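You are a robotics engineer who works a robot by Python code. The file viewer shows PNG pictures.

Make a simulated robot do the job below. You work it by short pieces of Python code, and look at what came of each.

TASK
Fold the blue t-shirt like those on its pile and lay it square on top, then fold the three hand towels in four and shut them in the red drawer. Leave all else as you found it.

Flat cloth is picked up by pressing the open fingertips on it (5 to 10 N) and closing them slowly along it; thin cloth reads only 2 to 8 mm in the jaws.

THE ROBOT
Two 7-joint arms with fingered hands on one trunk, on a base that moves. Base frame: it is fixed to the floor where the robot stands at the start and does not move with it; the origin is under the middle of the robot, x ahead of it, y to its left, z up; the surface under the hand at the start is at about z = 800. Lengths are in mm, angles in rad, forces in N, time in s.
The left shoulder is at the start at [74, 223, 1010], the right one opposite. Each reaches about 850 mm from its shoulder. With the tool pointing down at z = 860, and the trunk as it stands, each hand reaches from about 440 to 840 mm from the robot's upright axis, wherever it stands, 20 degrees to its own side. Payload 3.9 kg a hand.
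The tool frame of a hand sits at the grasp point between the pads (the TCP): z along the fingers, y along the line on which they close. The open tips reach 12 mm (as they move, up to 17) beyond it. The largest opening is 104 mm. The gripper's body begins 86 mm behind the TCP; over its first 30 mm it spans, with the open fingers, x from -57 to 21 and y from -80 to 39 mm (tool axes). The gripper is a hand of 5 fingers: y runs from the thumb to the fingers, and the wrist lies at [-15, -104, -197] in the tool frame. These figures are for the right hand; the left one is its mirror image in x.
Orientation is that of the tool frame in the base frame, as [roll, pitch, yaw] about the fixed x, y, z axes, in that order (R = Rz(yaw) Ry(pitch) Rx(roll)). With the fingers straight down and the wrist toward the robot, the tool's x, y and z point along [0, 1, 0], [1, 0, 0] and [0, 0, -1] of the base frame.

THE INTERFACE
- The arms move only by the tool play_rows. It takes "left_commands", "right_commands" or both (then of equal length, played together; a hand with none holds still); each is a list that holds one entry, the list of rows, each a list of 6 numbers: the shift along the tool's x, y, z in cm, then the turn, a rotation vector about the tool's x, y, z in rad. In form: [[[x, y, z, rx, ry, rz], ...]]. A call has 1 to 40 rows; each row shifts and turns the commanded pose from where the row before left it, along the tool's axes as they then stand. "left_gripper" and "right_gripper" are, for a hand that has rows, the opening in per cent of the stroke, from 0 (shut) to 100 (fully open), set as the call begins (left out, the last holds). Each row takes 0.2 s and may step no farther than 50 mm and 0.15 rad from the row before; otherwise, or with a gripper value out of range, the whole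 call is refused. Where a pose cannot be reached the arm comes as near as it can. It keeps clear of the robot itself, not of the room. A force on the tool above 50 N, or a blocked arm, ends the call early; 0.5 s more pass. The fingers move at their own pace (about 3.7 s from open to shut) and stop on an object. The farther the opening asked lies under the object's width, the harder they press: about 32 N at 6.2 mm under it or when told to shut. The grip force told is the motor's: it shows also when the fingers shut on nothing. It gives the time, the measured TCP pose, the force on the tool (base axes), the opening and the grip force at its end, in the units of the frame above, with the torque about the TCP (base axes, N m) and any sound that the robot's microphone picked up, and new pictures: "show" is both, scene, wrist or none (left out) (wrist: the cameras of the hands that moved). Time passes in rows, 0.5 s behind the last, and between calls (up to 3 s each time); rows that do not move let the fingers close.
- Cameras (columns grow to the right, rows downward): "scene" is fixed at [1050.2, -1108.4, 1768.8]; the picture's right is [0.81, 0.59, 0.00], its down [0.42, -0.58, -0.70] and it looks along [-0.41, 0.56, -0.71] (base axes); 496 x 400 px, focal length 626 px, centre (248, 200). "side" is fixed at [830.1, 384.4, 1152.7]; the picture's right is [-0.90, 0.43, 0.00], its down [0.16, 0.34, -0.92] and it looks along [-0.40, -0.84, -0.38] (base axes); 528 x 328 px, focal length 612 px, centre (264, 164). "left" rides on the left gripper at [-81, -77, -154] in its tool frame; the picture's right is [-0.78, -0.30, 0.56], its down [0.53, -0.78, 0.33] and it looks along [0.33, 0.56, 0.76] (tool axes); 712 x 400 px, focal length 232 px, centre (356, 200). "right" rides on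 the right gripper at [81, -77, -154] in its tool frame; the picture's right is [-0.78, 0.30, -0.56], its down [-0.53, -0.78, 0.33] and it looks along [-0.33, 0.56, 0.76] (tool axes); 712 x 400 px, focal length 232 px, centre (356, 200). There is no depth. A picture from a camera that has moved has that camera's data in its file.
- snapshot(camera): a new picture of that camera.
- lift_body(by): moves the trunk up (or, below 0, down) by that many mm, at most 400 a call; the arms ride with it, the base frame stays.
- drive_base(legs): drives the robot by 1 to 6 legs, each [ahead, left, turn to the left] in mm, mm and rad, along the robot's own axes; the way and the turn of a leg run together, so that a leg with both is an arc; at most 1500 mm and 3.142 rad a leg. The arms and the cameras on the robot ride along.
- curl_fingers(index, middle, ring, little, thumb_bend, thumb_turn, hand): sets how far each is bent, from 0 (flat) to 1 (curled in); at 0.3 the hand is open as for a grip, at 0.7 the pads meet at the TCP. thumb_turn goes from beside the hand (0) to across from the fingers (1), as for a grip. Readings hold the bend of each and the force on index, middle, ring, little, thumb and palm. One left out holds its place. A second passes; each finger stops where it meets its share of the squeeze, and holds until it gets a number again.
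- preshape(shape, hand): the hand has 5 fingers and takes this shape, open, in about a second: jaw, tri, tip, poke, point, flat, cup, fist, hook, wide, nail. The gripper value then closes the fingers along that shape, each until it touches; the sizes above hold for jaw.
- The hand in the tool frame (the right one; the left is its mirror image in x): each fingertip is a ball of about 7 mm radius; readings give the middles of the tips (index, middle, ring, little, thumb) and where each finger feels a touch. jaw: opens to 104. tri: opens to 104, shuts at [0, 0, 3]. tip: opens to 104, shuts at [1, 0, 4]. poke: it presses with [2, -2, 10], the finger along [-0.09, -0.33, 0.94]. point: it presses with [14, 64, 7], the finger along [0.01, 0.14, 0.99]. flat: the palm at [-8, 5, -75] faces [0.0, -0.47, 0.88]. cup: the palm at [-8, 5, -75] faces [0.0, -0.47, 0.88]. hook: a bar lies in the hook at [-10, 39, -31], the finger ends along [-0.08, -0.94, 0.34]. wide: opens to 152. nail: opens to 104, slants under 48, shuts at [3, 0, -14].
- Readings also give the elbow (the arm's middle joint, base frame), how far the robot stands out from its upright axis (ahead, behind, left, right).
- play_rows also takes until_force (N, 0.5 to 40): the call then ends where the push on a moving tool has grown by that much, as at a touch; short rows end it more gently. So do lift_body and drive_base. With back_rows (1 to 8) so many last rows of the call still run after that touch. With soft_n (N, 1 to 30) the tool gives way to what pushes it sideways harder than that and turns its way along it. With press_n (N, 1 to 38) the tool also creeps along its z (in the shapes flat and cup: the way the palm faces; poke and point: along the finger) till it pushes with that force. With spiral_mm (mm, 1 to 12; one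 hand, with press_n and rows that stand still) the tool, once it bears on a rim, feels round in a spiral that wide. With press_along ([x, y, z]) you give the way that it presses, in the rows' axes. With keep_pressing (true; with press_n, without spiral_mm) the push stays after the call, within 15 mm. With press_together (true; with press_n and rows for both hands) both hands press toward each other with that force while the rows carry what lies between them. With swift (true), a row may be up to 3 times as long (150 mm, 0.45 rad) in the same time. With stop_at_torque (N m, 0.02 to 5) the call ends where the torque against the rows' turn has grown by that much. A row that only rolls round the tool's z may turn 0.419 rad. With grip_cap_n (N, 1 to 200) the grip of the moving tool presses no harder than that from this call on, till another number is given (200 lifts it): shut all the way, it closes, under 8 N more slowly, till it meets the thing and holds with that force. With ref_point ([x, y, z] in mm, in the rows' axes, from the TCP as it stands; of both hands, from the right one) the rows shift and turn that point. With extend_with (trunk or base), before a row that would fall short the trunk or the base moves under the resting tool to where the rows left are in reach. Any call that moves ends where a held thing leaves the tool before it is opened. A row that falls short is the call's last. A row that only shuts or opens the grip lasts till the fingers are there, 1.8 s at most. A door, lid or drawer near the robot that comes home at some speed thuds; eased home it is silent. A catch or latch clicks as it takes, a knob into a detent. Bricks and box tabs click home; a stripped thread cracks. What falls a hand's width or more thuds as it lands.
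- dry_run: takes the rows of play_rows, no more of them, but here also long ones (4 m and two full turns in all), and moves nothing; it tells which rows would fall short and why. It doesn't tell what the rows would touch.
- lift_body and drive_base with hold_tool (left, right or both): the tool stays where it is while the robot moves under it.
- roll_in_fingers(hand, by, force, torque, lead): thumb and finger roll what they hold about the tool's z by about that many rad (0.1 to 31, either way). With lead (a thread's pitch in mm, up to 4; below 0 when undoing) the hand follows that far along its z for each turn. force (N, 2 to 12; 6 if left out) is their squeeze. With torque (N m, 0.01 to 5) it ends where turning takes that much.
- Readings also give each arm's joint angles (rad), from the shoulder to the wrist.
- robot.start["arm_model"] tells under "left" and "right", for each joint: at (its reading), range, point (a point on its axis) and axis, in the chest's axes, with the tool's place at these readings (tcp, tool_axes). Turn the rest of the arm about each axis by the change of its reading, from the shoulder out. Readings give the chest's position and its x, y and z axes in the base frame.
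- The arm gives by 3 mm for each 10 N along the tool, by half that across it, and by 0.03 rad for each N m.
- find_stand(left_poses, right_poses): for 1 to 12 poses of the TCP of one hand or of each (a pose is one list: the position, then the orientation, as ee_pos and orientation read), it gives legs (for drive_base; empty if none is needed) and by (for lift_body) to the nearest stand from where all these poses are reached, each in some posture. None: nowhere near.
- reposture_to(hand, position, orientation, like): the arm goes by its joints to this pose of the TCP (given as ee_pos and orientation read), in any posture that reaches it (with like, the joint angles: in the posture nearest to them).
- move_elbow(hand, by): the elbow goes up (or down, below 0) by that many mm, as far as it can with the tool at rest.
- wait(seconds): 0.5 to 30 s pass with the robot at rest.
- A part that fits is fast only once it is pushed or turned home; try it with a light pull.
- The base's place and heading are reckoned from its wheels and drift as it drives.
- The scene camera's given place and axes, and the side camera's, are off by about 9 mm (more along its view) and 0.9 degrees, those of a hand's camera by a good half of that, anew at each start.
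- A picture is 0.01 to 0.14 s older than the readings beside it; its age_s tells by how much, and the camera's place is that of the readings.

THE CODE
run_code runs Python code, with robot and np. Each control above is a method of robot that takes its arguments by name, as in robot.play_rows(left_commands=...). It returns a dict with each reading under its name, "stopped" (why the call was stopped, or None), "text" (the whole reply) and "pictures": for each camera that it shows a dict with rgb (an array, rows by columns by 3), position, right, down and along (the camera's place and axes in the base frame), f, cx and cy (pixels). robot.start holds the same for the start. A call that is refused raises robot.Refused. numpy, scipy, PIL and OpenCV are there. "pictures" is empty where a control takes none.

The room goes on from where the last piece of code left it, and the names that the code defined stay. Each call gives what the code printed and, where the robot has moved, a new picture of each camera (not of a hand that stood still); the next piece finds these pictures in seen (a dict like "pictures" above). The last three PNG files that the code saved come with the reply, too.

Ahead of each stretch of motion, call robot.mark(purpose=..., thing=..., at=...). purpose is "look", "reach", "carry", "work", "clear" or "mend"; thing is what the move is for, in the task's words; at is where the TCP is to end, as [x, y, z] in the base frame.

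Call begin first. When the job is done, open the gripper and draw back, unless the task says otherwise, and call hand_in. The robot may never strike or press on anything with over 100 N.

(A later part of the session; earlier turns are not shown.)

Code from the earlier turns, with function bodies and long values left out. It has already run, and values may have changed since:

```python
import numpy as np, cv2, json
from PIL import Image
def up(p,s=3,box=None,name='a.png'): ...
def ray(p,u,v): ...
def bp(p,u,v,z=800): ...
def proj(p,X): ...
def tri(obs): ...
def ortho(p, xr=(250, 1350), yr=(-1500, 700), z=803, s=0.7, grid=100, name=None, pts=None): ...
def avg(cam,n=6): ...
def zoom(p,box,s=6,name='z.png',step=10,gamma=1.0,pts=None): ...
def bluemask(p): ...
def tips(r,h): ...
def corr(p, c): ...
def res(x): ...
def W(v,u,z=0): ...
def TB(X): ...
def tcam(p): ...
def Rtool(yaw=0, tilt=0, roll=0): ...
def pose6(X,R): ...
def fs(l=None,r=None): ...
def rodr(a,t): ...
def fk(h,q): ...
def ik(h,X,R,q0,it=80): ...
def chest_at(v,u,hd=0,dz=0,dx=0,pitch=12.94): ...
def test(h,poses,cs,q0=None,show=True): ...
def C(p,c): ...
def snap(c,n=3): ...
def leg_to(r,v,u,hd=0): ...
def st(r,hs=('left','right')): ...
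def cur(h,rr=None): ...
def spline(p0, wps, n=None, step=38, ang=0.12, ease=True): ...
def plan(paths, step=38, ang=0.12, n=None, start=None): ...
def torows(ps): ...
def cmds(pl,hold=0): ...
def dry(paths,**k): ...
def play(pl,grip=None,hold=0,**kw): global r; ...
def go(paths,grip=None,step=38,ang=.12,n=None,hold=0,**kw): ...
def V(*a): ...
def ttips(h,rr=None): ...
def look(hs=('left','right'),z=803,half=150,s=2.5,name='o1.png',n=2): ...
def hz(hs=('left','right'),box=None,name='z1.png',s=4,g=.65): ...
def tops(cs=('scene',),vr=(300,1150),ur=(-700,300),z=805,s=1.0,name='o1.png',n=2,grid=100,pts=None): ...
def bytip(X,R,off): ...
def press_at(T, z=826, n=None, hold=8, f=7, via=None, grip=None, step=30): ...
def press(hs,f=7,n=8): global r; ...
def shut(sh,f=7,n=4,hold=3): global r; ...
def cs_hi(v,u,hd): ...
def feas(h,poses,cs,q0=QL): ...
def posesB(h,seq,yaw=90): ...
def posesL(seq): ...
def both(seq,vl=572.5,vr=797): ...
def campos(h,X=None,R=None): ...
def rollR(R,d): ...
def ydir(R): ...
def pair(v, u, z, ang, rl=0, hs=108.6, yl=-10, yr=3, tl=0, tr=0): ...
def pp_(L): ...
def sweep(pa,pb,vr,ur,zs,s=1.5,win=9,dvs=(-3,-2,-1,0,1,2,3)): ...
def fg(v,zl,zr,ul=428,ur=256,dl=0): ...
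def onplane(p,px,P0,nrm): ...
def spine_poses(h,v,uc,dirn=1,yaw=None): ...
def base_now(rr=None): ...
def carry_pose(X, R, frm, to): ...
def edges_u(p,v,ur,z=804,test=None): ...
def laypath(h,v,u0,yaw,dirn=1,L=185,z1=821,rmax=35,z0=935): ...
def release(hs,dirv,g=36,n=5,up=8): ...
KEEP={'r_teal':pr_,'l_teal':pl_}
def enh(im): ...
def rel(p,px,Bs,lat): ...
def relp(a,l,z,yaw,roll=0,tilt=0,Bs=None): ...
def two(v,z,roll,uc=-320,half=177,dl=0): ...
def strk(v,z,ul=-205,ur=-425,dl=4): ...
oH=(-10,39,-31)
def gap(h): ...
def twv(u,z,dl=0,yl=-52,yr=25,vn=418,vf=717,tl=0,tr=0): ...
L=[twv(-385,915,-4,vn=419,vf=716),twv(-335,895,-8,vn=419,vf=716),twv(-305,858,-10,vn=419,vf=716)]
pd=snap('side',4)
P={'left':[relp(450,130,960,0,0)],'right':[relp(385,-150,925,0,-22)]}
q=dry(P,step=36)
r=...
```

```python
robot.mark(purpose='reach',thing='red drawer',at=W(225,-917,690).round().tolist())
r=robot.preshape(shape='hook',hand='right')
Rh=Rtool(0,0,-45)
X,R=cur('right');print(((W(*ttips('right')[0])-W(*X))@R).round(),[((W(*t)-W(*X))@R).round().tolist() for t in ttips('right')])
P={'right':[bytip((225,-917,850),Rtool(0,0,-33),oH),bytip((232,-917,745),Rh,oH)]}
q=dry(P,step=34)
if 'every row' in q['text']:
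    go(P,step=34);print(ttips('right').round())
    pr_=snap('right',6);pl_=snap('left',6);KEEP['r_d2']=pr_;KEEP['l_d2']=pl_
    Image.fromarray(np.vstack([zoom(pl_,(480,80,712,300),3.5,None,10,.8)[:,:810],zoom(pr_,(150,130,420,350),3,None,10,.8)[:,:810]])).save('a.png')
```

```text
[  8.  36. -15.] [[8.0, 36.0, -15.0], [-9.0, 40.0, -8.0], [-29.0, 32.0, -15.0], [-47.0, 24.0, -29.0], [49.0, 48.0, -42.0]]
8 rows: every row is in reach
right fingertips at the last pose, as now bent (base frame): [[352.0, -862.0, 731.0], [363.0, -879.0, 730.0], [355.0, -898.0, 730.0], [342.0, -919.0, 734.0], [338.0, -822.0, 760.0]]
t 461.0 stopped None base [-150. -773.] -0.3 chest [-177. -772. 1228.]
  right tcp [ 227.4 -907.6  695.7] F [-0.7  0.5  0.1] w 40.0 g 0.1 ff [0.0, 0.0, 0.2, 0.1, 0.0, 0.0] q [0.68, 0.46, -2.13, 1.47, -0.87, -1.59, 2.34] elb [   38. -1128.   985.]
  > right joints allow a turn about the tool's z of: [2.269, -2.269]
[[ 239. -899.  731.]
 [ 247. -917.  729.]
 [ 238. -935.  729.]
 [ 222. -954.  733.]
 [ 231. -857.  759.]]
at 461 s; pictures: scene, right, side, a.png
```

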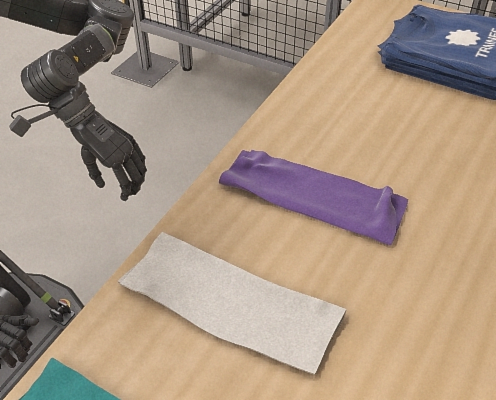

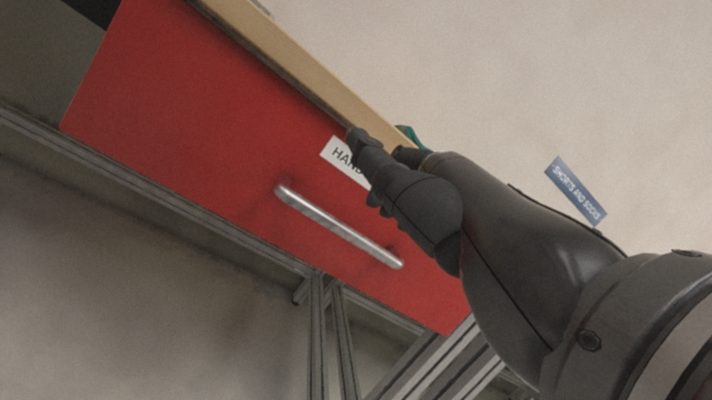

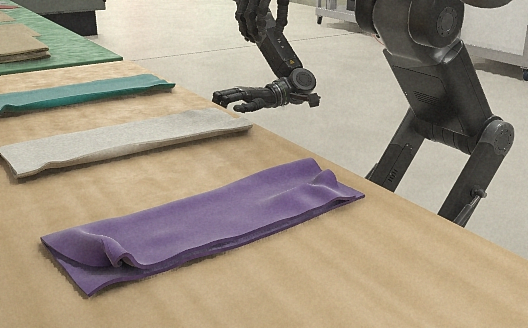

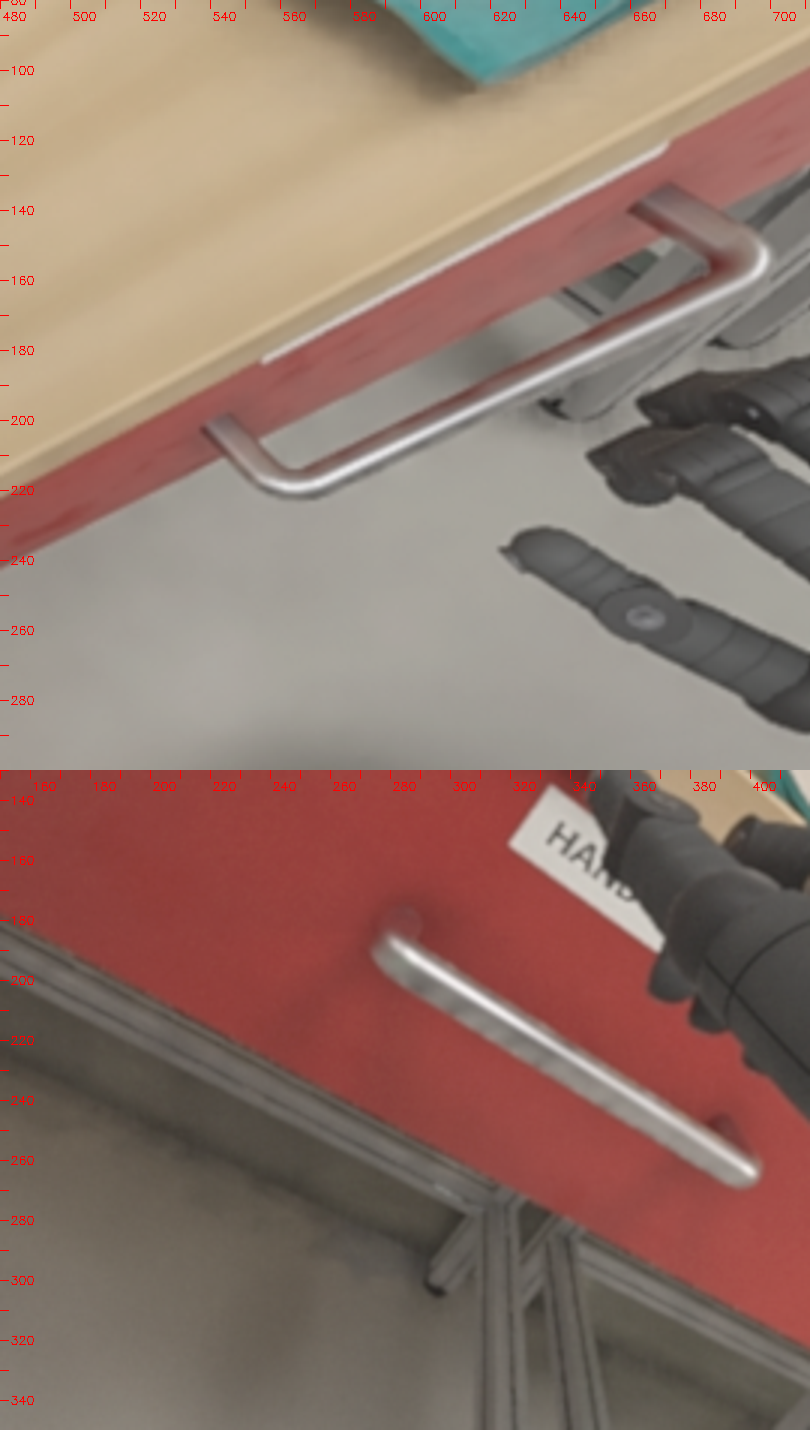

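```python
for nm,o in [('mountL',[(pl_,542.5,200.5),(pr_,284,181)]),('mountR',[(pl_,666,136),(pr_,391,250)]),('bendL',[(pl_,562,217.5),(pr_,279.5,189)]),('bendR',[(pl_,693,152.5),(pr_,398,264)]),('BL',[(pl_,445,259),(pr_,59,128)]),('labelBL',[(pl_,555,183),(pr_,319.5,154.5)]),('BR',[(KEEP['r_d1'],361,343),(pr_,446,337)])]:
    X,e=tri(o);print(nm,X.round(),np.round(e,1).tolist())
print([onplane(pr_,px,V(330,0,0),V(1,0,0)).round() for px in [(125,3),(59,128),(200,0),(350,125),(300,85)]])
print('edge',bp(pl_,600,150,800).round())
```

```text
mountL [ 329. -837.  681.] [[0.5, -0.3], [-0.7, -0.2]]
mountR [  327. -1000.   680.] [[4.6, -1.2], [-2.7, -0.9]]
bendL [ 295. -838.  681.] [[-0.6, 0.3], [0.8, 0.3]]
bendR [ 295. -999.  679.] [[4.2, -0.9], [-2.4, -0.8]]
BL [ 335. -648.  607.] [[-0.3, 0.5], [2.0, 0.7]]
labelBL [ 330. -852.  729.] [[0.9, -0.5], [-0.9, -0.3]]
BR [  321. -1188.   609.] [[0.1, 0.2], [-0.2, -0.2]]
[array([ 330., -652.,  737.]), array([ 330., -650.,  609.]), array([ 330., -694.,  777.]), array([ 330., -861.,  776.]), array([ 330., -797.,  775.])]
edge [ 317. -881.  800.]
at 461 s; pictures: none, as the robot has not moved
```

```python
print([bp(pl_,*px,z).round() for px,z in [((663,196),748),((648,210),750),((623,237),759)]])
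print(onplane(pl_,(663,196),V(0,-917,0),V(0,1,0)).round(),onplane(pl_,(648,210),V(0,-899,0),V(0,1,0)).round())
Rh=Rtool(0,0,-52)
L=[bytip((285,-922,722),Rh,oH),bytip((295,-922,705),Rh,oH),bytip((295,-922,681),Rh,oH)]
q=dry({'right':L},step=25)
for vend,rl in ((-10,-52),(-10,-30),(-60,-25)):
    q=dry({'right':L+[bytip((150,-922,681),Rtool(0,0,(rl-52)/2),oH),bytip((vend,-922,681),Rtool(0,0,rl),oH)]},step=45)
```

```text
[array([ 258., -905.,  748.]), array([ 251., -886.,  750.]), array([ 237., -848.,  759.])]
[ 261. -917.  724.] [ 254. -899.  718.]
5 rows: every row is in reach
right fingertips at the last pose, as now bent (base frame): [[414.0, -858.0, 667.0], [423.0, -876.0, 667.0], [417.0, -894.0, 665.0], [403.0, -915.0, 667.0], [397.0, -818.0, 695.0]]
11 rows: every row is in reach
right fingertips at the last pose, as now bent (base frame): [[111.0, -895.0, 666.0], [120.0, -913.0, 666.0], [114.0, -932.0, 665.0], [100.0, -953.0, 666.0], [95.0, -856.0, 694.0]]
11 rows: every row is in reach
right fingertips at the last pose, as now bent (base frame): [[105.0, -896.0, 664.0], [114.0, -914.0, 661.0], [108.0, -933.0, 663.0], [96.0, -954.0, 671.0], [100.0, -855.0, 695.0]]
13 rows: every row is in reach
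right fingertips at the last pose, as now bent (base frame): [[54.0, -902.0, 664.0], [63.0, -920.0, 660.0], [57.0, -939.0, 663.0], [45.0, -960.0, 672.0], [52.0, -861.0, 694.0]]
at 461 s; pictures: scene, side
```

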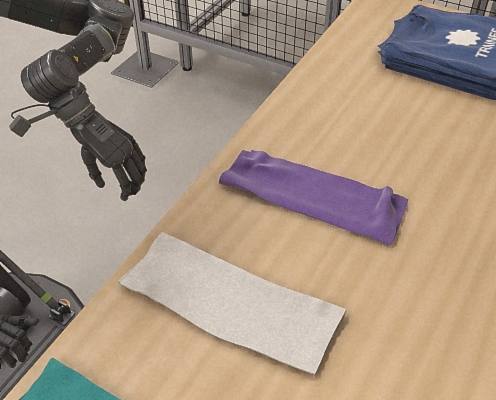

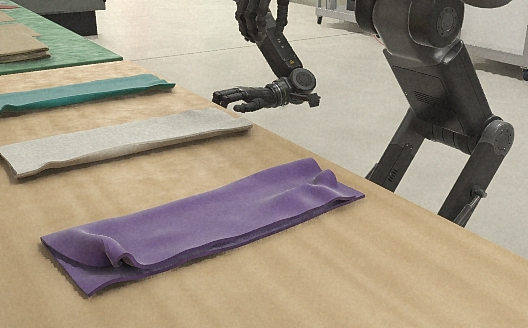

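```python
robot.mark(purpose='reach',thing='red drawer',at=W(*bytip((296,-915,681),Rh,oH)[0]).round().tolist())
go({'right':[bytip((280,-915,724),Rh,oH),bytip((295,-915,712),Rh,oH)]},step=20)
go({'right':[bytip((296,-915,679),Rh,oH)]},n=6,until_force=4)
X,R=cur('right');print(TB(W(*X)+R@np.array(oH)).round(),ttips('right').round())
pr_=snap('right',3);pl_=snap('left',3)
Image.fromarray(np.hstack([zoom(pl_,(520,90,712,260),3.5,None,10,.8),zoom(pr_,(260,110,452,280),3.5,None,10,.8)])).save('a.png')
```

```text
t 462.6 stopped None base [-150. -773.] -0.3 chest [-177. -772. 1228.]
  right tcp [ 295.7 -905.1  661.9] F [-0.5  0.6 -0.1] w 40.0 g 0.0 ff [0.0, 0.0, 0.0, 0.0, 0.0, 0.0] q [0.62, 0.28, -2.07, 0.99, -0.93, -1.46, 2.56] elb [   34. -1072.   960.]
  > right joints allow a turn about the tool's z of: [1.745, -2.269]
t 463.7 stopped stopped in row 3 (right hand): the force on the tool changed by as much as was asked; the commanded pose now lies on the row's line, as far along as the tool got base [-150. -773.] -0.3 chest [-177. -772. 1228.]
  right tcp [ 296.5 -904.4  658.6] F [-0.5  1.   0.6] w 40.0 g 0.1 ff [0.0, 0.0, 0.0, 0.6, 0.0, 0.0] q [0.61, 0.27, -2.06, 0.96, -0.93, -1.46, 2.57] elb [   32. -1068.   958.]
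  > right joints allow a turn about the tool's z of: [1.745, -2.269]
  > stopped in row 3 (right hand): the force on the tool changed by as much as was asked; the commanded pose now lies on the row's line, as far along as the tool got
[ 296. -915.  708.] [[ 304. -896.  695.]
 [ 312. -914.  694.]
 [ 303. -932.  693.]
 [ 286. -952.  693.]
 [ 293. -855.  722.]]
at 464 s; pictures: scene, right, side, a.png
```

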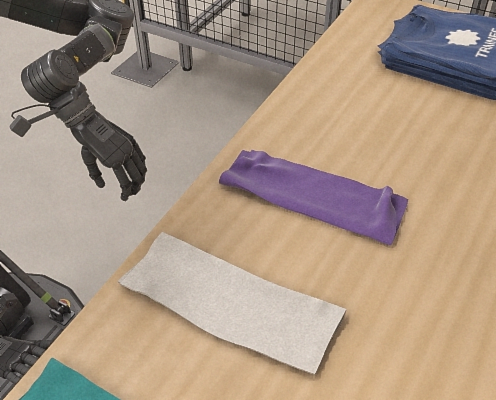

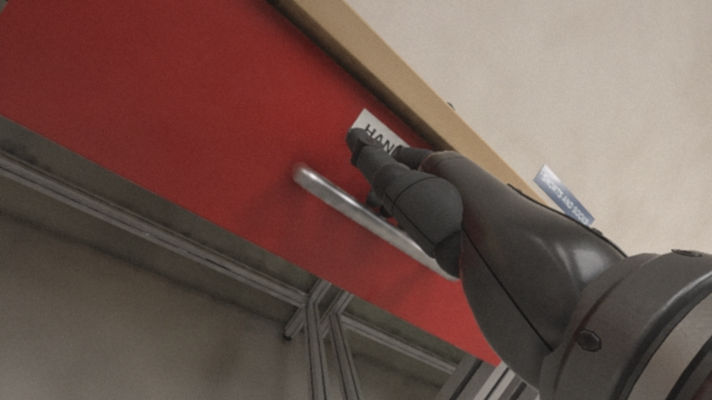

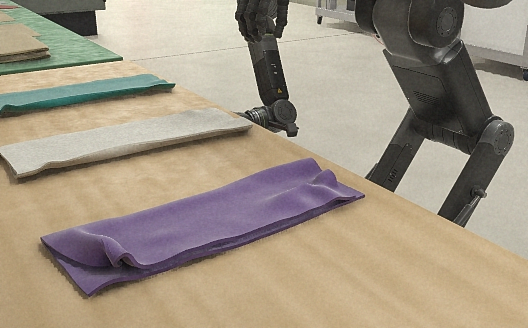

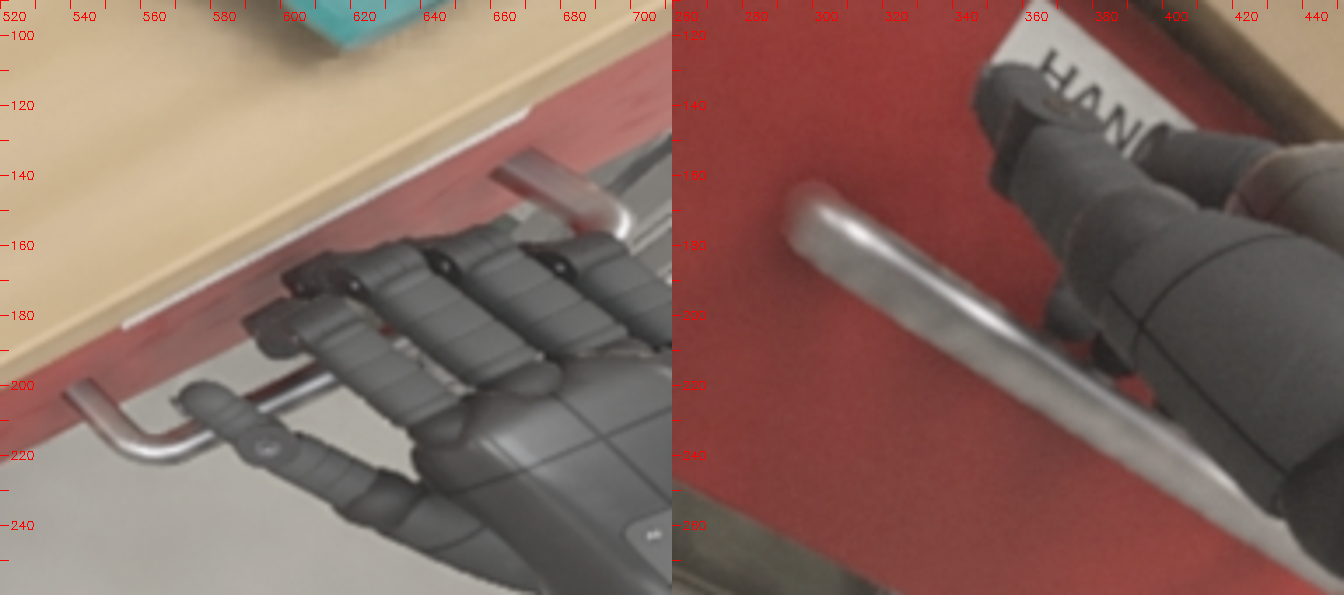

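```python
print([l for l in r['text'].split('\n') if l.startswith('right_') and ('bend' in l or 'touch' in l or 'shape' in l or 'finger' in l)])
```

```text
['right_finger_force: 0.1', 'right_shape: hook', 'right_bend: [0.59, 0.53, 0.58, 0.67, 0.77, 0.13]', 'right_finger forces: [0.0, 0.0, 0.0, 0.6, 0.0, 0.0]', 'right_fingertips: [[8.3, 33.1, -16.5], [-9.7, 37.4, -9.6], [-27.4, 31.1, -16.0], [-47.8, 21.3, -29.7], [49.8, 47.8, -42.2]]', 'right_touch: [-, -, -, [-49.3, 18.1, -24.5], -]']
at 464 s; pictures: none, as the robot has not moved
```

```python
r=robot.curl_fingers(little=0.48,hand='right');print(ttips('right').round())
go({'right':[bytip((297,-915,680),Rh,oH)]},n=6,until_force=5)
X,R=cur('right');print(TB(W(*X)+R@np.array(oH)).round(),ttips('right').round())
pr_=snap('right',3);pl_=snap('left',3)
Image.fromarray(np.hstack([zoom(pl_,(520,90,712,260),3.5,None,10,.8),zoom(pr_,(260,110,452,280),3.5,None,10,.8)])).save('a.png')
```

```text
[[ 303. -896.  698.]
 [ 311. -914.  697.]
 [ 302. -932.  696.]
 [ 292. -951.  690.]
 [ 291. -854.  725.]]
t 465.9 stopped stopped in row 3 (right hand): the force on the tool changed by as much as was asked; the commanded pose now lies on the row's line, as far along as the tool got base [-150. -773.] -0.3 chest [-177. -772. 1227.]
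  right tcp [ 297.  -905.1  657.4] F [-0.8  0.7 -0.2] w 35.9 g 0.0 ff [0.1, 0.2, 0.0, 0.1, 0.0, 0.0] q [0.61, 0.27, -2.06, 0.95, -0.94, -1.45, 2.57] elb [   32. -1068.   957.]
  > right joints allow a turn about the tool's z of: [1.745, -2.269]
  > stopped in row 3 (right hand): the force on the tool changed by as much as was asked; the commanded pose now lies on the row's line, as far along as the tool got
[ 296. -915.  707.] [[ 304. -897.  694.]
 [ 312. -915.  693.]
 [ 303. -932.  692.]
 [ 306. -954.  690.]
 [ 293. -855.  721.]]
at 466 s; pictures: scene, right, side, a.png
```

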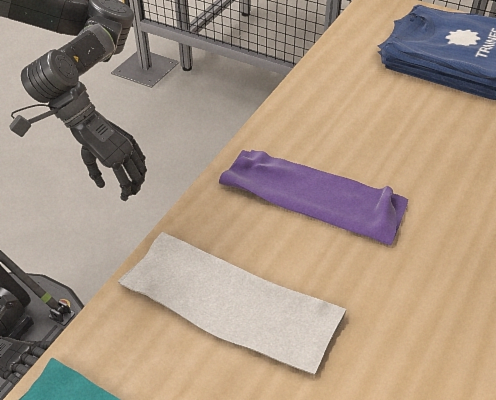

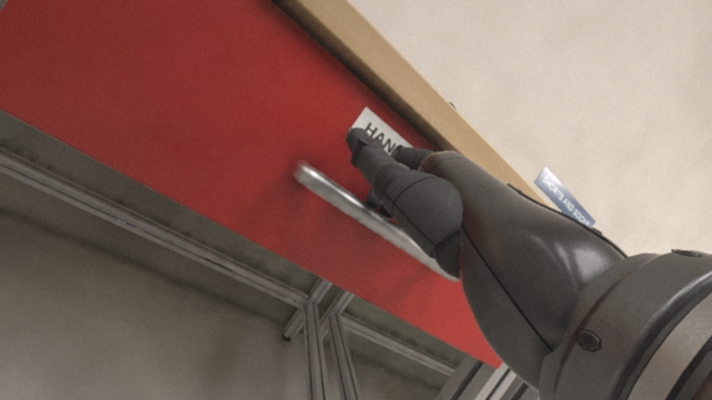

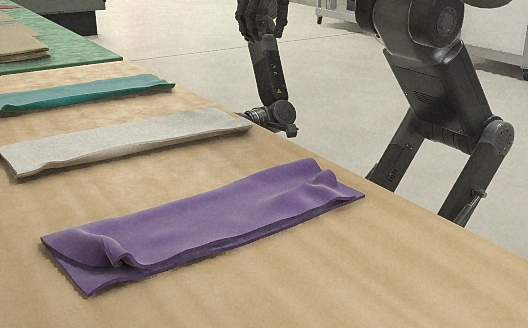

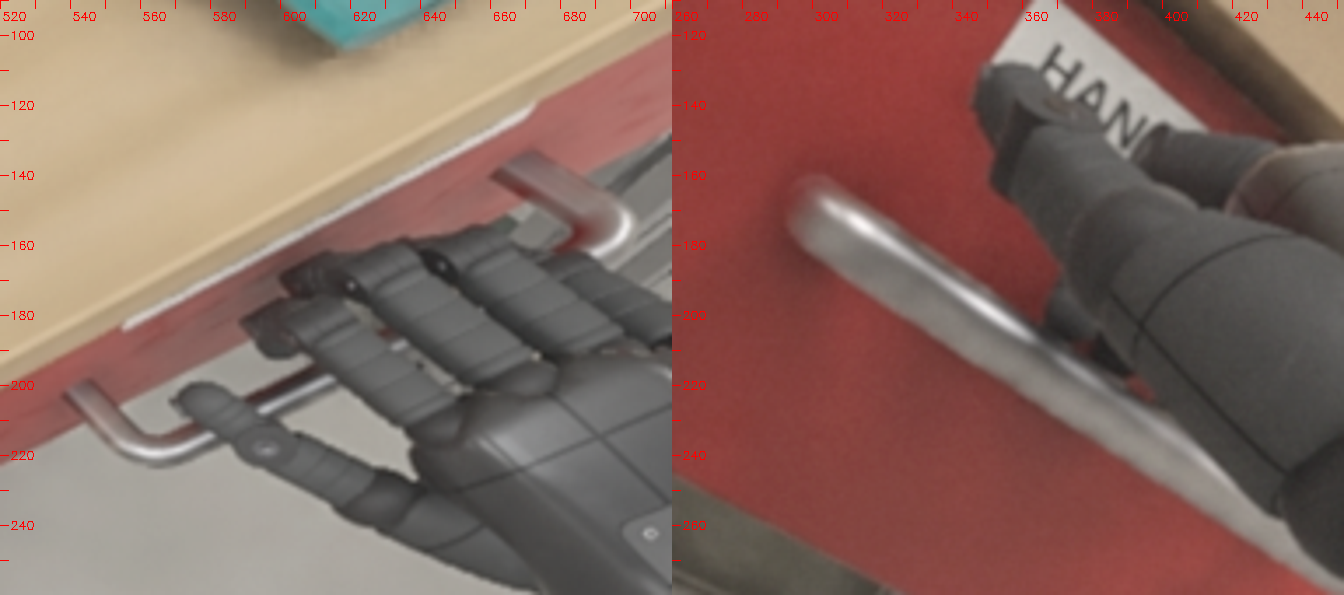

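```python
go({'right':[bytip((297,-915,682),Rh,oH)]},n=6,until_force=6)
X,R=cur('right');print(TB(W(*X)+R@np.array(oH)).round(),ttips('right').round())
print([l for l in r['text'].split('\n') if l.startswith('right_') and ('bend' in l or 'touch' in l)])
pr_=snap('right',3);pl_=snap('left',3)
Image.fromarray(np.hstack([zoom(pl_,(520,90,712,260),3.5,None,10,.8),zoom(pr_,(260,110,452,280),3.5,None,10,.8)])).save('a.png')
```

```text
t 467.7 stopped stopped in row 6 (right hand): the force on the tool changed by as much as was asked; the commanded pose now lies on the row's line, as far along as the tool got base [-150. -773.] -0.3 chest [-177. -772. 1228.]
  right tcp [ 299.3 -905.2  643.4] F [2.9 0.2 8.3] w 35.9 g 4.2 ff [0.0, 0.1, 0.0, 8.8, 0.0, 0.1] q [0.57, 0.23, -2.05, 0.84, -0.95, -1.42, 2.62] elb [   24. -1053.   949.]
  > right joints allow a turn about the tool's z of: [1.396, -2.269]
  > stopped in row 6 (right hand): the force on the tool changed by as much as was asked; the commanded pose now lies on the row's line, as far along as the tool got
[ 299. -915.  693.] [[ 307. -897.  680.]
 [ 315. -915.  679.]
 [ 306. -932.  678.]
 [ 311. -953.  677.]
 [ 296. -855.  707.]]
['right_bend: [0.59, 0.53, 0.58, 0.51, 0.77, 0.13]', 'right_touch: [-, -, -, [-48.9, 29.9, -31.1], -]']
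at 468 s; pictures: scene, right, side, a.png
```

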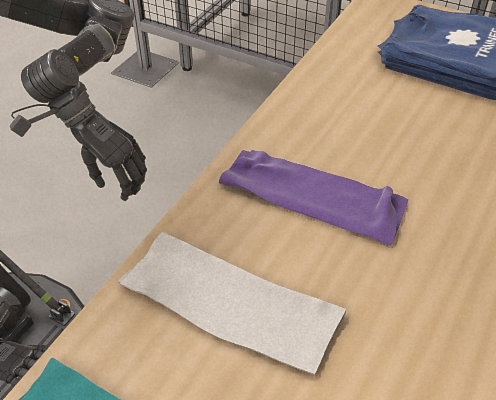

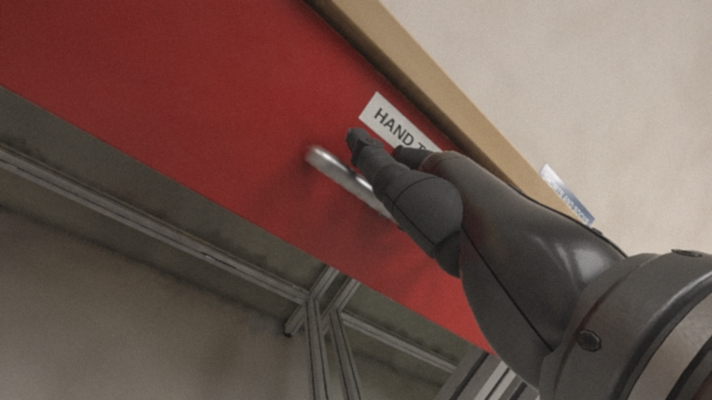

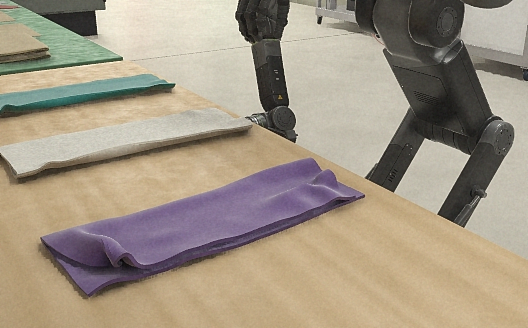

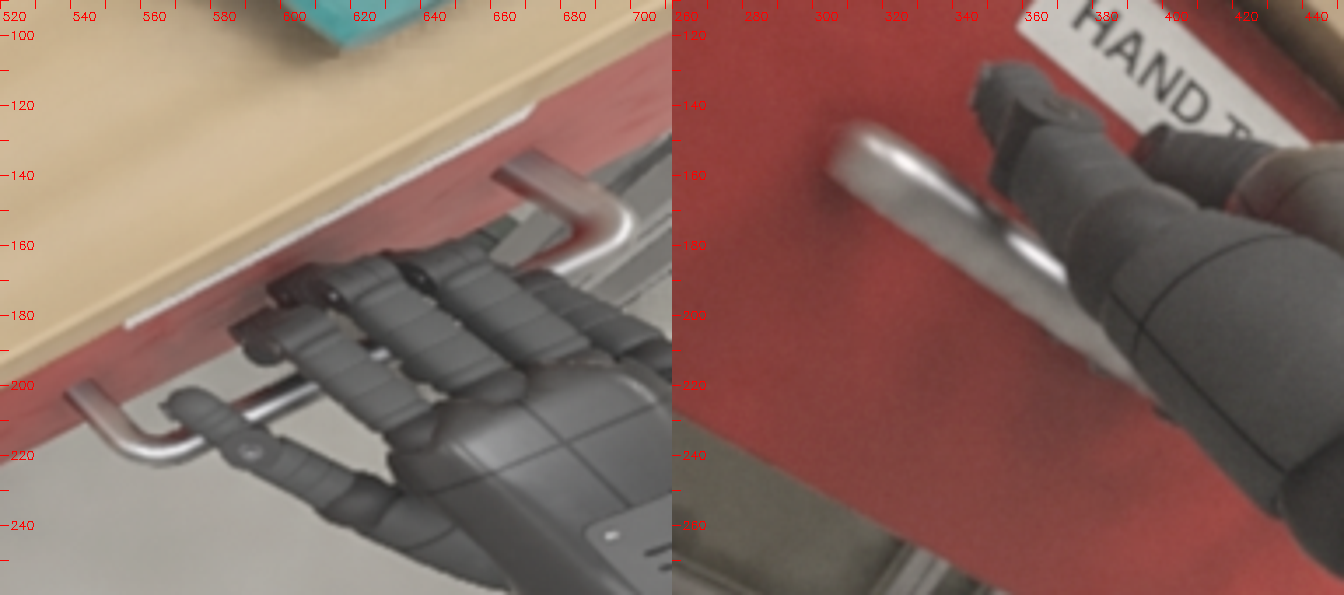

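```python
r=robot.curl_fingers(little=0.33,hand='right');print(ttips('right').round())
go({'right':[bytip((294,-915,682),Rh,oH)]},n=5,until_force=8)
X,R=cur('right');hp=TB(W(*X)+R@np.array(oH));print(hp.round(),ttips('right').round())
if hp[2]<686:
    robot.mark(purpose='work',thing='red drawer',at=W(230,-905,633).round().tolist())
    go({'right':[bytip((230,-915,682),Rh,oH)]},n=8,until_force=30)
print([l for l in r['text'].split('\n') if l.startswith('right_') and ('bend' in l or 'touch' in l)])
```

```text
[[ 304. -896.  677.]
 [ 312. -915.  676.]
 [ 303. -932.  674.]
 [ 315. -951.  692.]
 [ 293. -855.  705.]]
t 470.7 stopped stopped in row 5 (right hand): the force on the tool changed by as much as was asked; the commanded pose now lies on the row's line, as far along as the tool got base [-150. -773.] -0.3 chest [-177. -772. 1228.]
  right tcp [ 296.2 -906.   636.3] F [ 0.6 -0.3  5.4] w 35.9 g 2.7 ff [0.1, 0.1, 0.1, 5.2, 0.1, 0.0] q [0.55, 0.21, -2.05, 0.79, -0.96, -1.41, 2.63] elb [   20. -1048.   946.]
  > right joints allow a turn about the tool's z of: [1.047, -2.269]
  > stopped in row 5 (right hand): the force on the tool changed by as much as was asked; the commanded pose now lies on the row's line, as far along as the tool got
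[ 296. -915.  686.] [[ 303. -897.  672.]
 [ 312. -915.  672.]
 [ 303. -933.  671.]
 [ 315. -953.  687.]
 [ 292. -855.  699.]]
['right_bend: [0.59, 0.53, 0.58, 0.35, 0.77, 0.13]', 'right_touch: [-, -, -, [-46.5, 35.5, -34.2], -]']
at 471 s; pictures: scene, right, side
```

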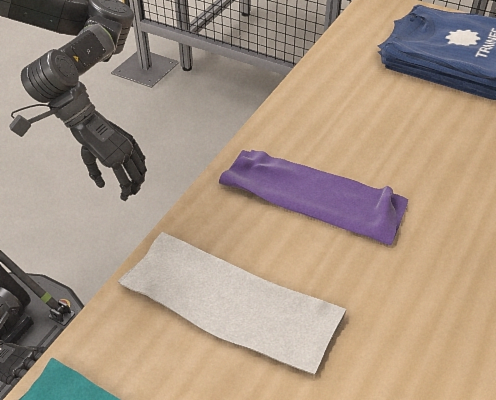

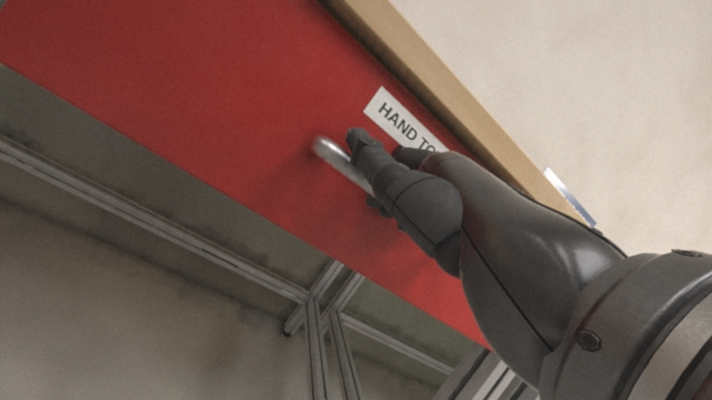

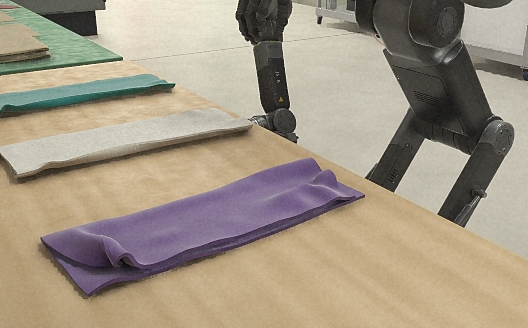

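```python
robot.mark(purpose='work',thing='red drawer',at=W(200,-905,638).round().tolist())
go({'right':[bytip((280,-915,687.5),Rh,oH),bytip((200,-915,687.5),Rh,oH)]},n=8,until_force=30)
print([l for l in r['text'].split('\n') if l.startswith('right_') and ('bend' in l or 'touch' in l)])
pl_=snap('left',3);zoom(pl_,(356,50,712,400),3,'a.png',20,.8)
```

```text
t 475.0 stopped None base [-150. -773.] -0.3 chest [-177. -772. 1228.]
  right tcp [ 200.6 -903.5  636. ] F [3.  0.7 0.1] w 36.1 g 1.8 ff [2.3, 0.1, 1.1, 0.6, 0.0, 0.0] q [0.46, 0.3, -2.08, 1.02, -1.01, -1.61, 2.56] elb [  -11. -1075.   936.]
  > right joints allow a turn about the tool's z of: [1.222, -5.585]
['right_bend: [0.58, 0.53, 0.57, 0.28, 0.77, 0.13]', 'right_touch: [[7.2, 35.5, -23.4], -, [-29.2, 35.9, -22.4], [-47.4, 39.5, -33.4], -]']
at 475 s; pictures: scene, right, side, a.png
```

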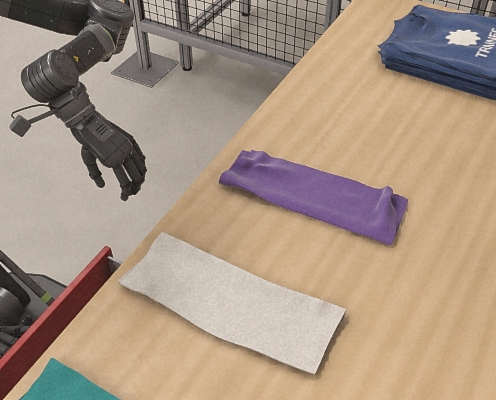

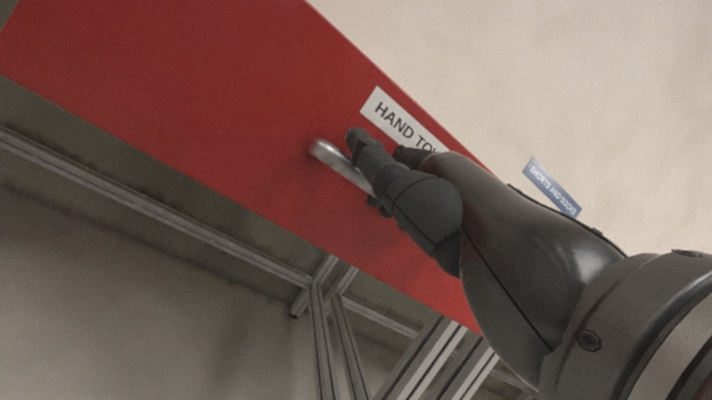

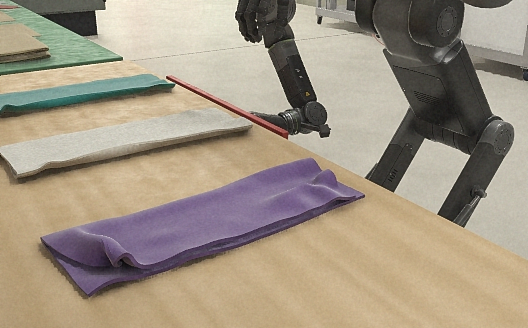

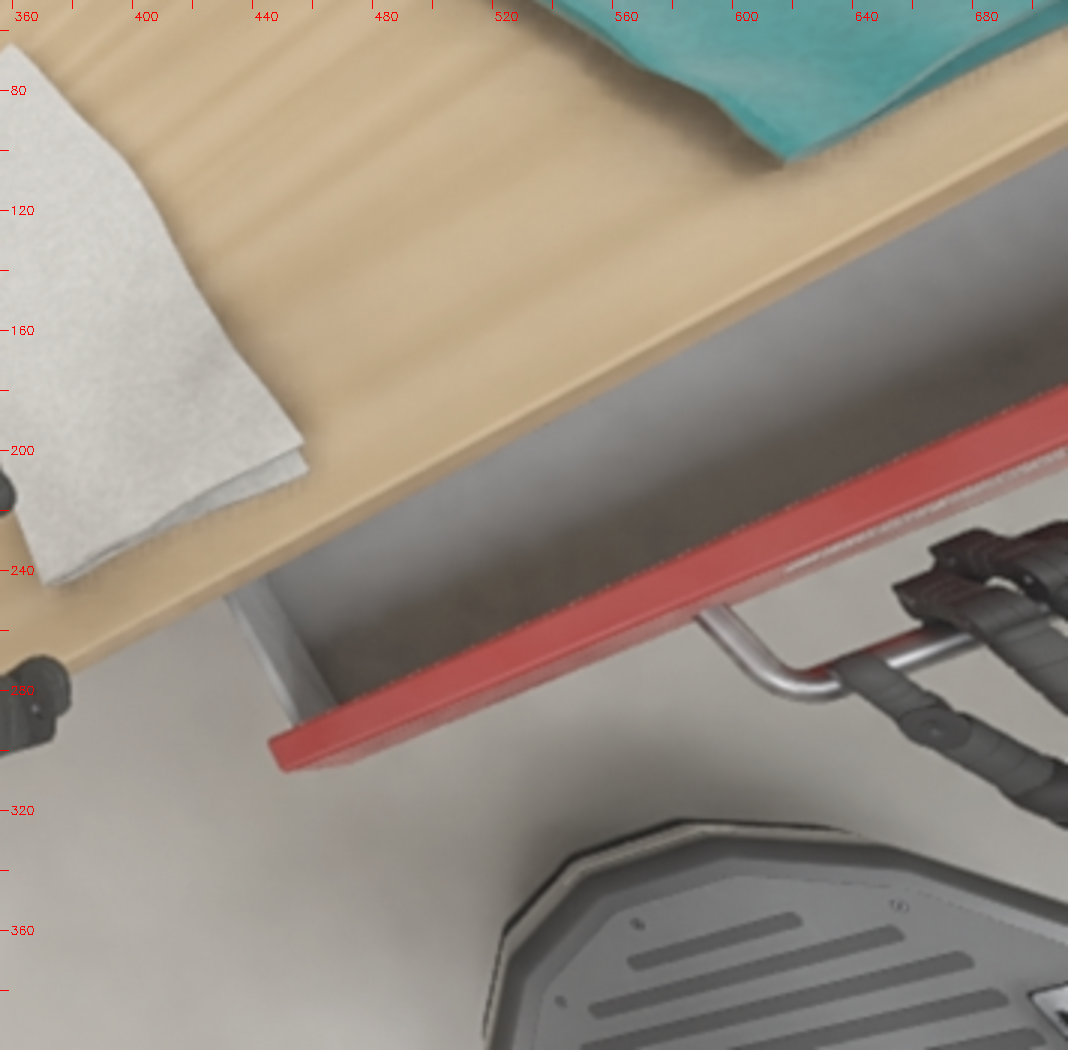

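```python
R2=Rtool(0,0,-46)
q=dry({'right':[bytip((100,-915,687.5),Rh,oH),bytip((-62,-915,687.5),R2,oH)]},step=25)
if 'every row' in q['text']:
    robot.mark(purpose='work',thing='red drawer',at=W(-62,-905,638).round().tolist())
    go({'right':[bytip((100,-915,687.5),Rh,oH)]},n=7)
    if r['stopped'] is None and abs(r['right_force'][0])<10:
        go({'right':[bytip((-62,-915,687.5),R2,oH)]},n=12,until_force=9)
    X,R=cur('right');print(TB(W(*X)+R@np.array(oH)).round())
    pl_=snap('left',3);zoom(pl_,(356,50,712,400),3,'a.png',20,.8)
```

```text
12 rows: every row is in reach
right fingertips at the last pose, as now bent (base frame): [[56.0, -897.0, 672.0], [65.0, -914.0, 670.0], [60.0, -933.0, 670.0], [77.0, -952.0, 691.0], [42.0, -857.0, 701.0]]
t 476.9 stopped None base [-150. -773.] -0.3 chest [-178. -772. 1227.]
  right tcp [  99.7 -904.1  637.8] F [2.8 2.7 2.2] w 36.1 g 3.6 ff [2.4, 0.0, 1.1, 3.6, 0.0, 0.1] q [0.26, 0.35, -2.0, 1.11, -1.2, -1.75, 2.47] elb [  -70. -1092.   921.]
  > right joints allow a turn about the tool's z of: [0.873, -5.061]
t 484.0 stopped None base [-150. -773.] -0.3 chest [-178. -772. 1227.]
  right tcp [ -67.  -905.4  636.5] F [ 2.4  1.8 -0.7] w 36.1 g 1.4 ff [2.4, 0.1, 1.0, 0.0, 0.1, 0.0] q [-0.15, 0.4, -1.77, 1.14, -1.52, -1.78, 2.41] elb [ -193. -1105.   923.]
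  > right joints allow a turn about the tool's z of: [0.0, -3.491]
[ -62. -916.  686.]
at 484 s; pictures: scene, right, side, a.png
```

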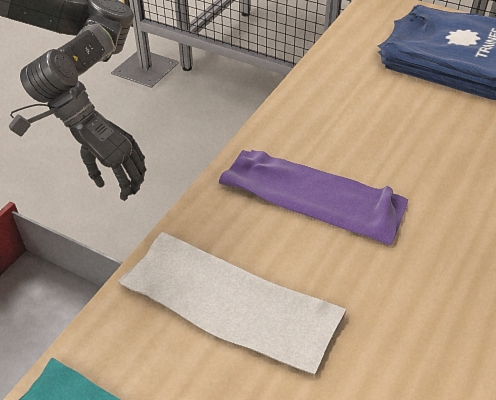

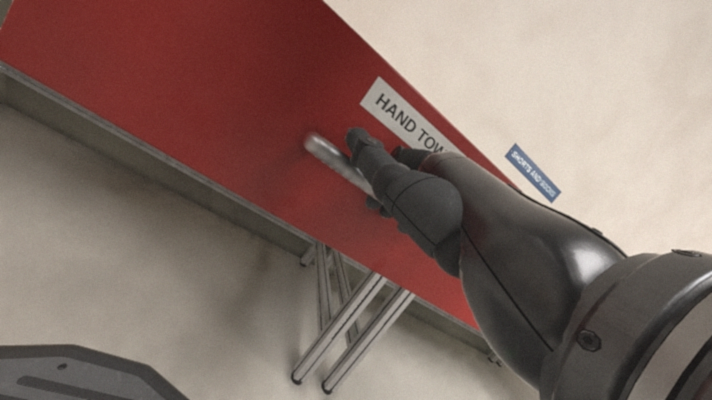

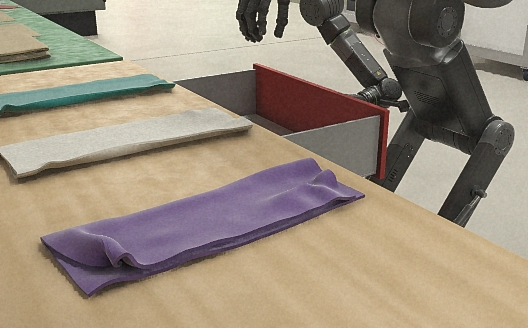

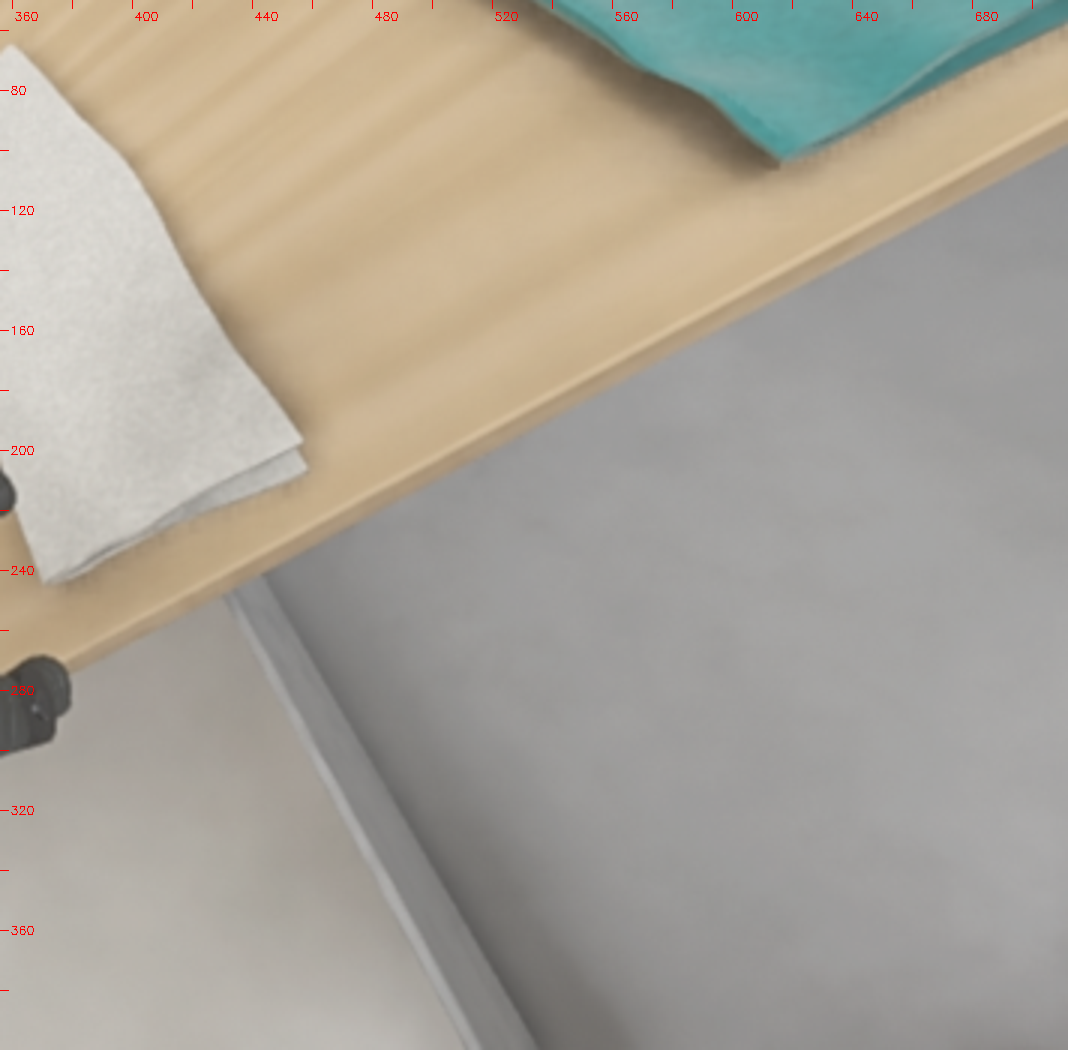

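```python
XL,RL_=cur('left')
Lr=[bytip((-59,-916,700),R2,oH),bytip((-60,-935,728),R2,oH),bytip((-62,-1020,790),Rtool(0,0,-38),oH),(V(20,-1060,850),Rtool(0,0,-15)),(V(250,-1020,915),Rtool(0,0,-8)),(V(470,-985,905),Rtool(0,0,-5))]
Ll=[(XL,RL_),(XL+V(2,0,0),RL_),(XL+V(10,0,0),RL_),(XL+V(40,-5,-5),RL_),(V(410,-665,935),Rtool(0,0,-3)),(V(480,-670,905),Rtool(0,0,-5))]
P={'left':Ll,'right':Lr}
q=dry(P,step=36)
pl=plan(P,step=36)
for X,R in pl['right'][:14]: print(X.round(),TB(W(*X)+R@np.array(oH)).round(),campos('right',X,R).round())
```

```text
25 rows: right hand would fall short: row 11, 12, 13, 14, 15, 16, 17 (row 11: joint 4 at its end (1 is at the shoulder); short by 30.0 mm and 0.035 rad; another posture of the arm reaches the last pose; with extend_with the robot looks for a place from which the rows are in reach)
left fingertips at the last pose, as now bent (base frame): [[590.0, -607.0, 903.0], [588.0, -590.0, 903.0], [587.0, -574.0, 907.0], [585.0, -558.0, 919.0], [533.0, -608.0, 899.0]]
right fingertips at the last pose, as now bent (base frame): [[618.0, -907.0, 925.0], [626.0, -925.0, 919.0], [621.0, -945.0, 923.0], [645.0, -965.0, 927.0], [626.0, -864.0, 952.0]]
[ -67. -905.  636.] [ -62. -916.  686.] [-231. -825.  688.]
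[ -64. -908.  658.] [ -59. -918.  707.] [-228. -827.  709.]
[ -65. -924.  678.] [ -60. -934.  727.] [-229. -843.  729.]
[ -67. -945.  695.] [ -60. -955.  745.] [-229. -864.  752.]
[ -70. -971.  711.] [ -62. -981.  761.] [-230. -890.  775.]
[ -73. -996.  728.] [  -63. -1006.   777.] [-230. -915.  797.]
[  -73. -1014.   747.] [  -60. -1024.   796.] [-227. -933.  825.]
[  -63. -1029.   772.] [  -46. -1039.   819.] [-209. -948.  862.]
[  -42. -1043.   799.] [  -21. -1053.   844.] [-180. -962.  902.]
[  -15. -1054.   825.] [   10. -1064.   868.] [-143. -973.  940.]
[   13. -1060.   846.] [   42. -1070.   887.] [-104. -979.  972.]
[   41. -1059.   861.] [   71. -1069.   900.] [ -72. -978.  991.]
[   71. -1055.   874.] [  102. -1065.   913.] [ -39. -974. 1007.]
[  104. -1050.   887.] [  136. -1060.   926.] [  -3. -969. 1021.]
at 484 s; pictures: scene, side
```

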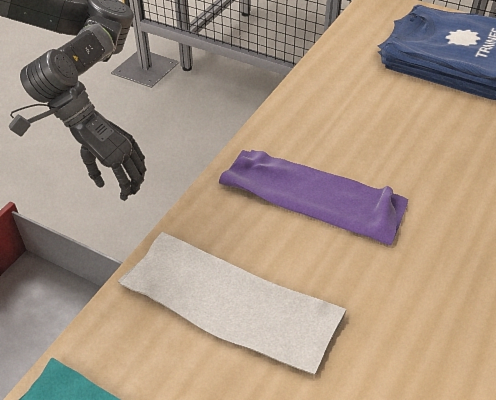

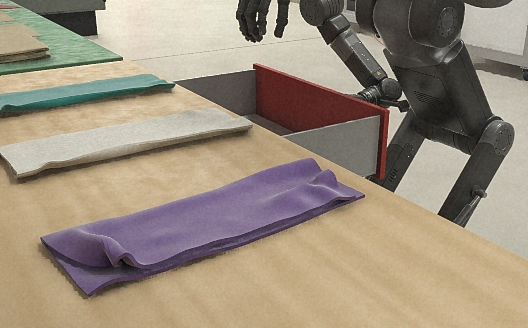

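```python
Lr=[bytip((-59,-916,702),R2,oH),bytip((-60,-935,730),R2,oH),bytip((-64,-1010,805),Rtool(0,0,-44),oH),bytip((60,-1040,835),Rtool(0,0,-42),oH),(V(270,-1020,875),Rtool(0,0,-25)),(V(470,-985,905),Rtool(0,0,-5))]
P={'left':Ll,'right':Lr}
q=dry(P,step=36)
pl=plan(P,step=36)
for X,R in pl['right'][4:20:2]: print(X.round(),TB(W(*X)+R@np.array(oH)).round(),TB(W(*X)+R@np.array([-15,-104,-197])).round())
if 'every row' in q['text']:
    robot.mark(purpose='reach',thing='teal hand towel',at=W(470,-985,905).round().tolist())
    go(P,step=36,grip={'left':80})
    r=robot.preshape(shape='jaw',hand='right');st(r)
    out=tops(('left','right','scene'),(300,800),(-1120,-560),808,.9,'a.png',4,50)
```

```text
23 rows: every row is in reach
left fingertips at the last pose, as now bent (base frame): [[590.0, -607.0, 903.0], [588.0, -590.0, 903.0], [586.0, -574.0, 907.0], [584.0, -558.0, 919.0], [533.0, -608.0, 899.0]]
right fingertips at the last pose, as now bent (base frame): [[618.0, -907.0, 924.0], [625.0, -925.0, 919.0], [620.0, -945.0, 923.0], [645.0, -965.0, 927.0], [626.0, -865.0, 952.0]]
[ -68. -968.  726.] [ -63. -978.  775.] [-281. -983.  792.]
[  -68. -1005.   760.] [  -61. -1015.   809.] [ -280. -1020.   830.]
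[   -4. -1025.   775.] [    3. -1035.   824.] [ -214. -1040.   849.]
[   73. -1030.   793.] [   83. -1040.   842.] [ -133. -1045.   876.]
[  140. -1028.   823.] [  154. -1038.   871.] [  -58. -1043.   924.]
[  206. -1024.   854.] [  225. -1034.   900.] [   18. -1039.   973.]
[  272. -1020.   875.] [  294. -1030.   920.] [   95. -1035.  1011.]
[  335. -1012.   888.] [  363. -1022.   930.] [  175. -1027.  1043.]
t 489.6 stopped None base [-150. -773.] -0.3 chest [-175. -773. 1227.]
  left tcp [ 481.6 -670.3  904.5] F [-0.2 -0.4  0.6] w 83.3 g 0.0 ff [0.0, 0.0, 0.0, 0.0, 0.0, 0.1] q [1.06, 0.38, -1.13, 1.32, 0.49, -1.16, 0.91] elb [ 139. -447. 1081.]
  right tcp [ 469.  -986.3  905.2] F [-0.7  0.6 -0.5] w 35.6 g 0.1 ff [0.0, 0.0, 0.1, 0.1, 0.0, 0.1] q [1.16, 0.67, -1.33, 1.43, 0.68, -0.99, 0.92] elb [  107. -1186.  1122.]
  > left joints allow a turn about the tool's z of: [1.571, -1.396]
  > right joints allow a turn about the tool's z of: [1.745, -1.571]
t 490.5 stopped None base [-150. -773.] -0.3 chest [-175. -773. 1227.]
  left tcp [ 481.6 -670.1  904.5] F [-0.2 -0.5  0.7] w 83.3 g 0.0 ff [0.0, 0.0, 0.1, 0.0, 0.1, 0.0] q [1.06, 0.38, -1.13, 1.32, 0.49, -1.16, 0.91] elb [ 139. -447. 1081.]
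  right tcp [ 469.  -986.5  905.1] F [-0.7  0.5 -0.5] w 98.9 g 0.1 ff [0.0, 0.0, 0.1, 0.0, 0.0, 0.0] q [1.16, 0.67, -1.33, 1.43, 0.69, -0.99, 0.92] elb [  107. -1186.  1122.]
at 491 s; pictures: scene, right, left, side, a.png
```

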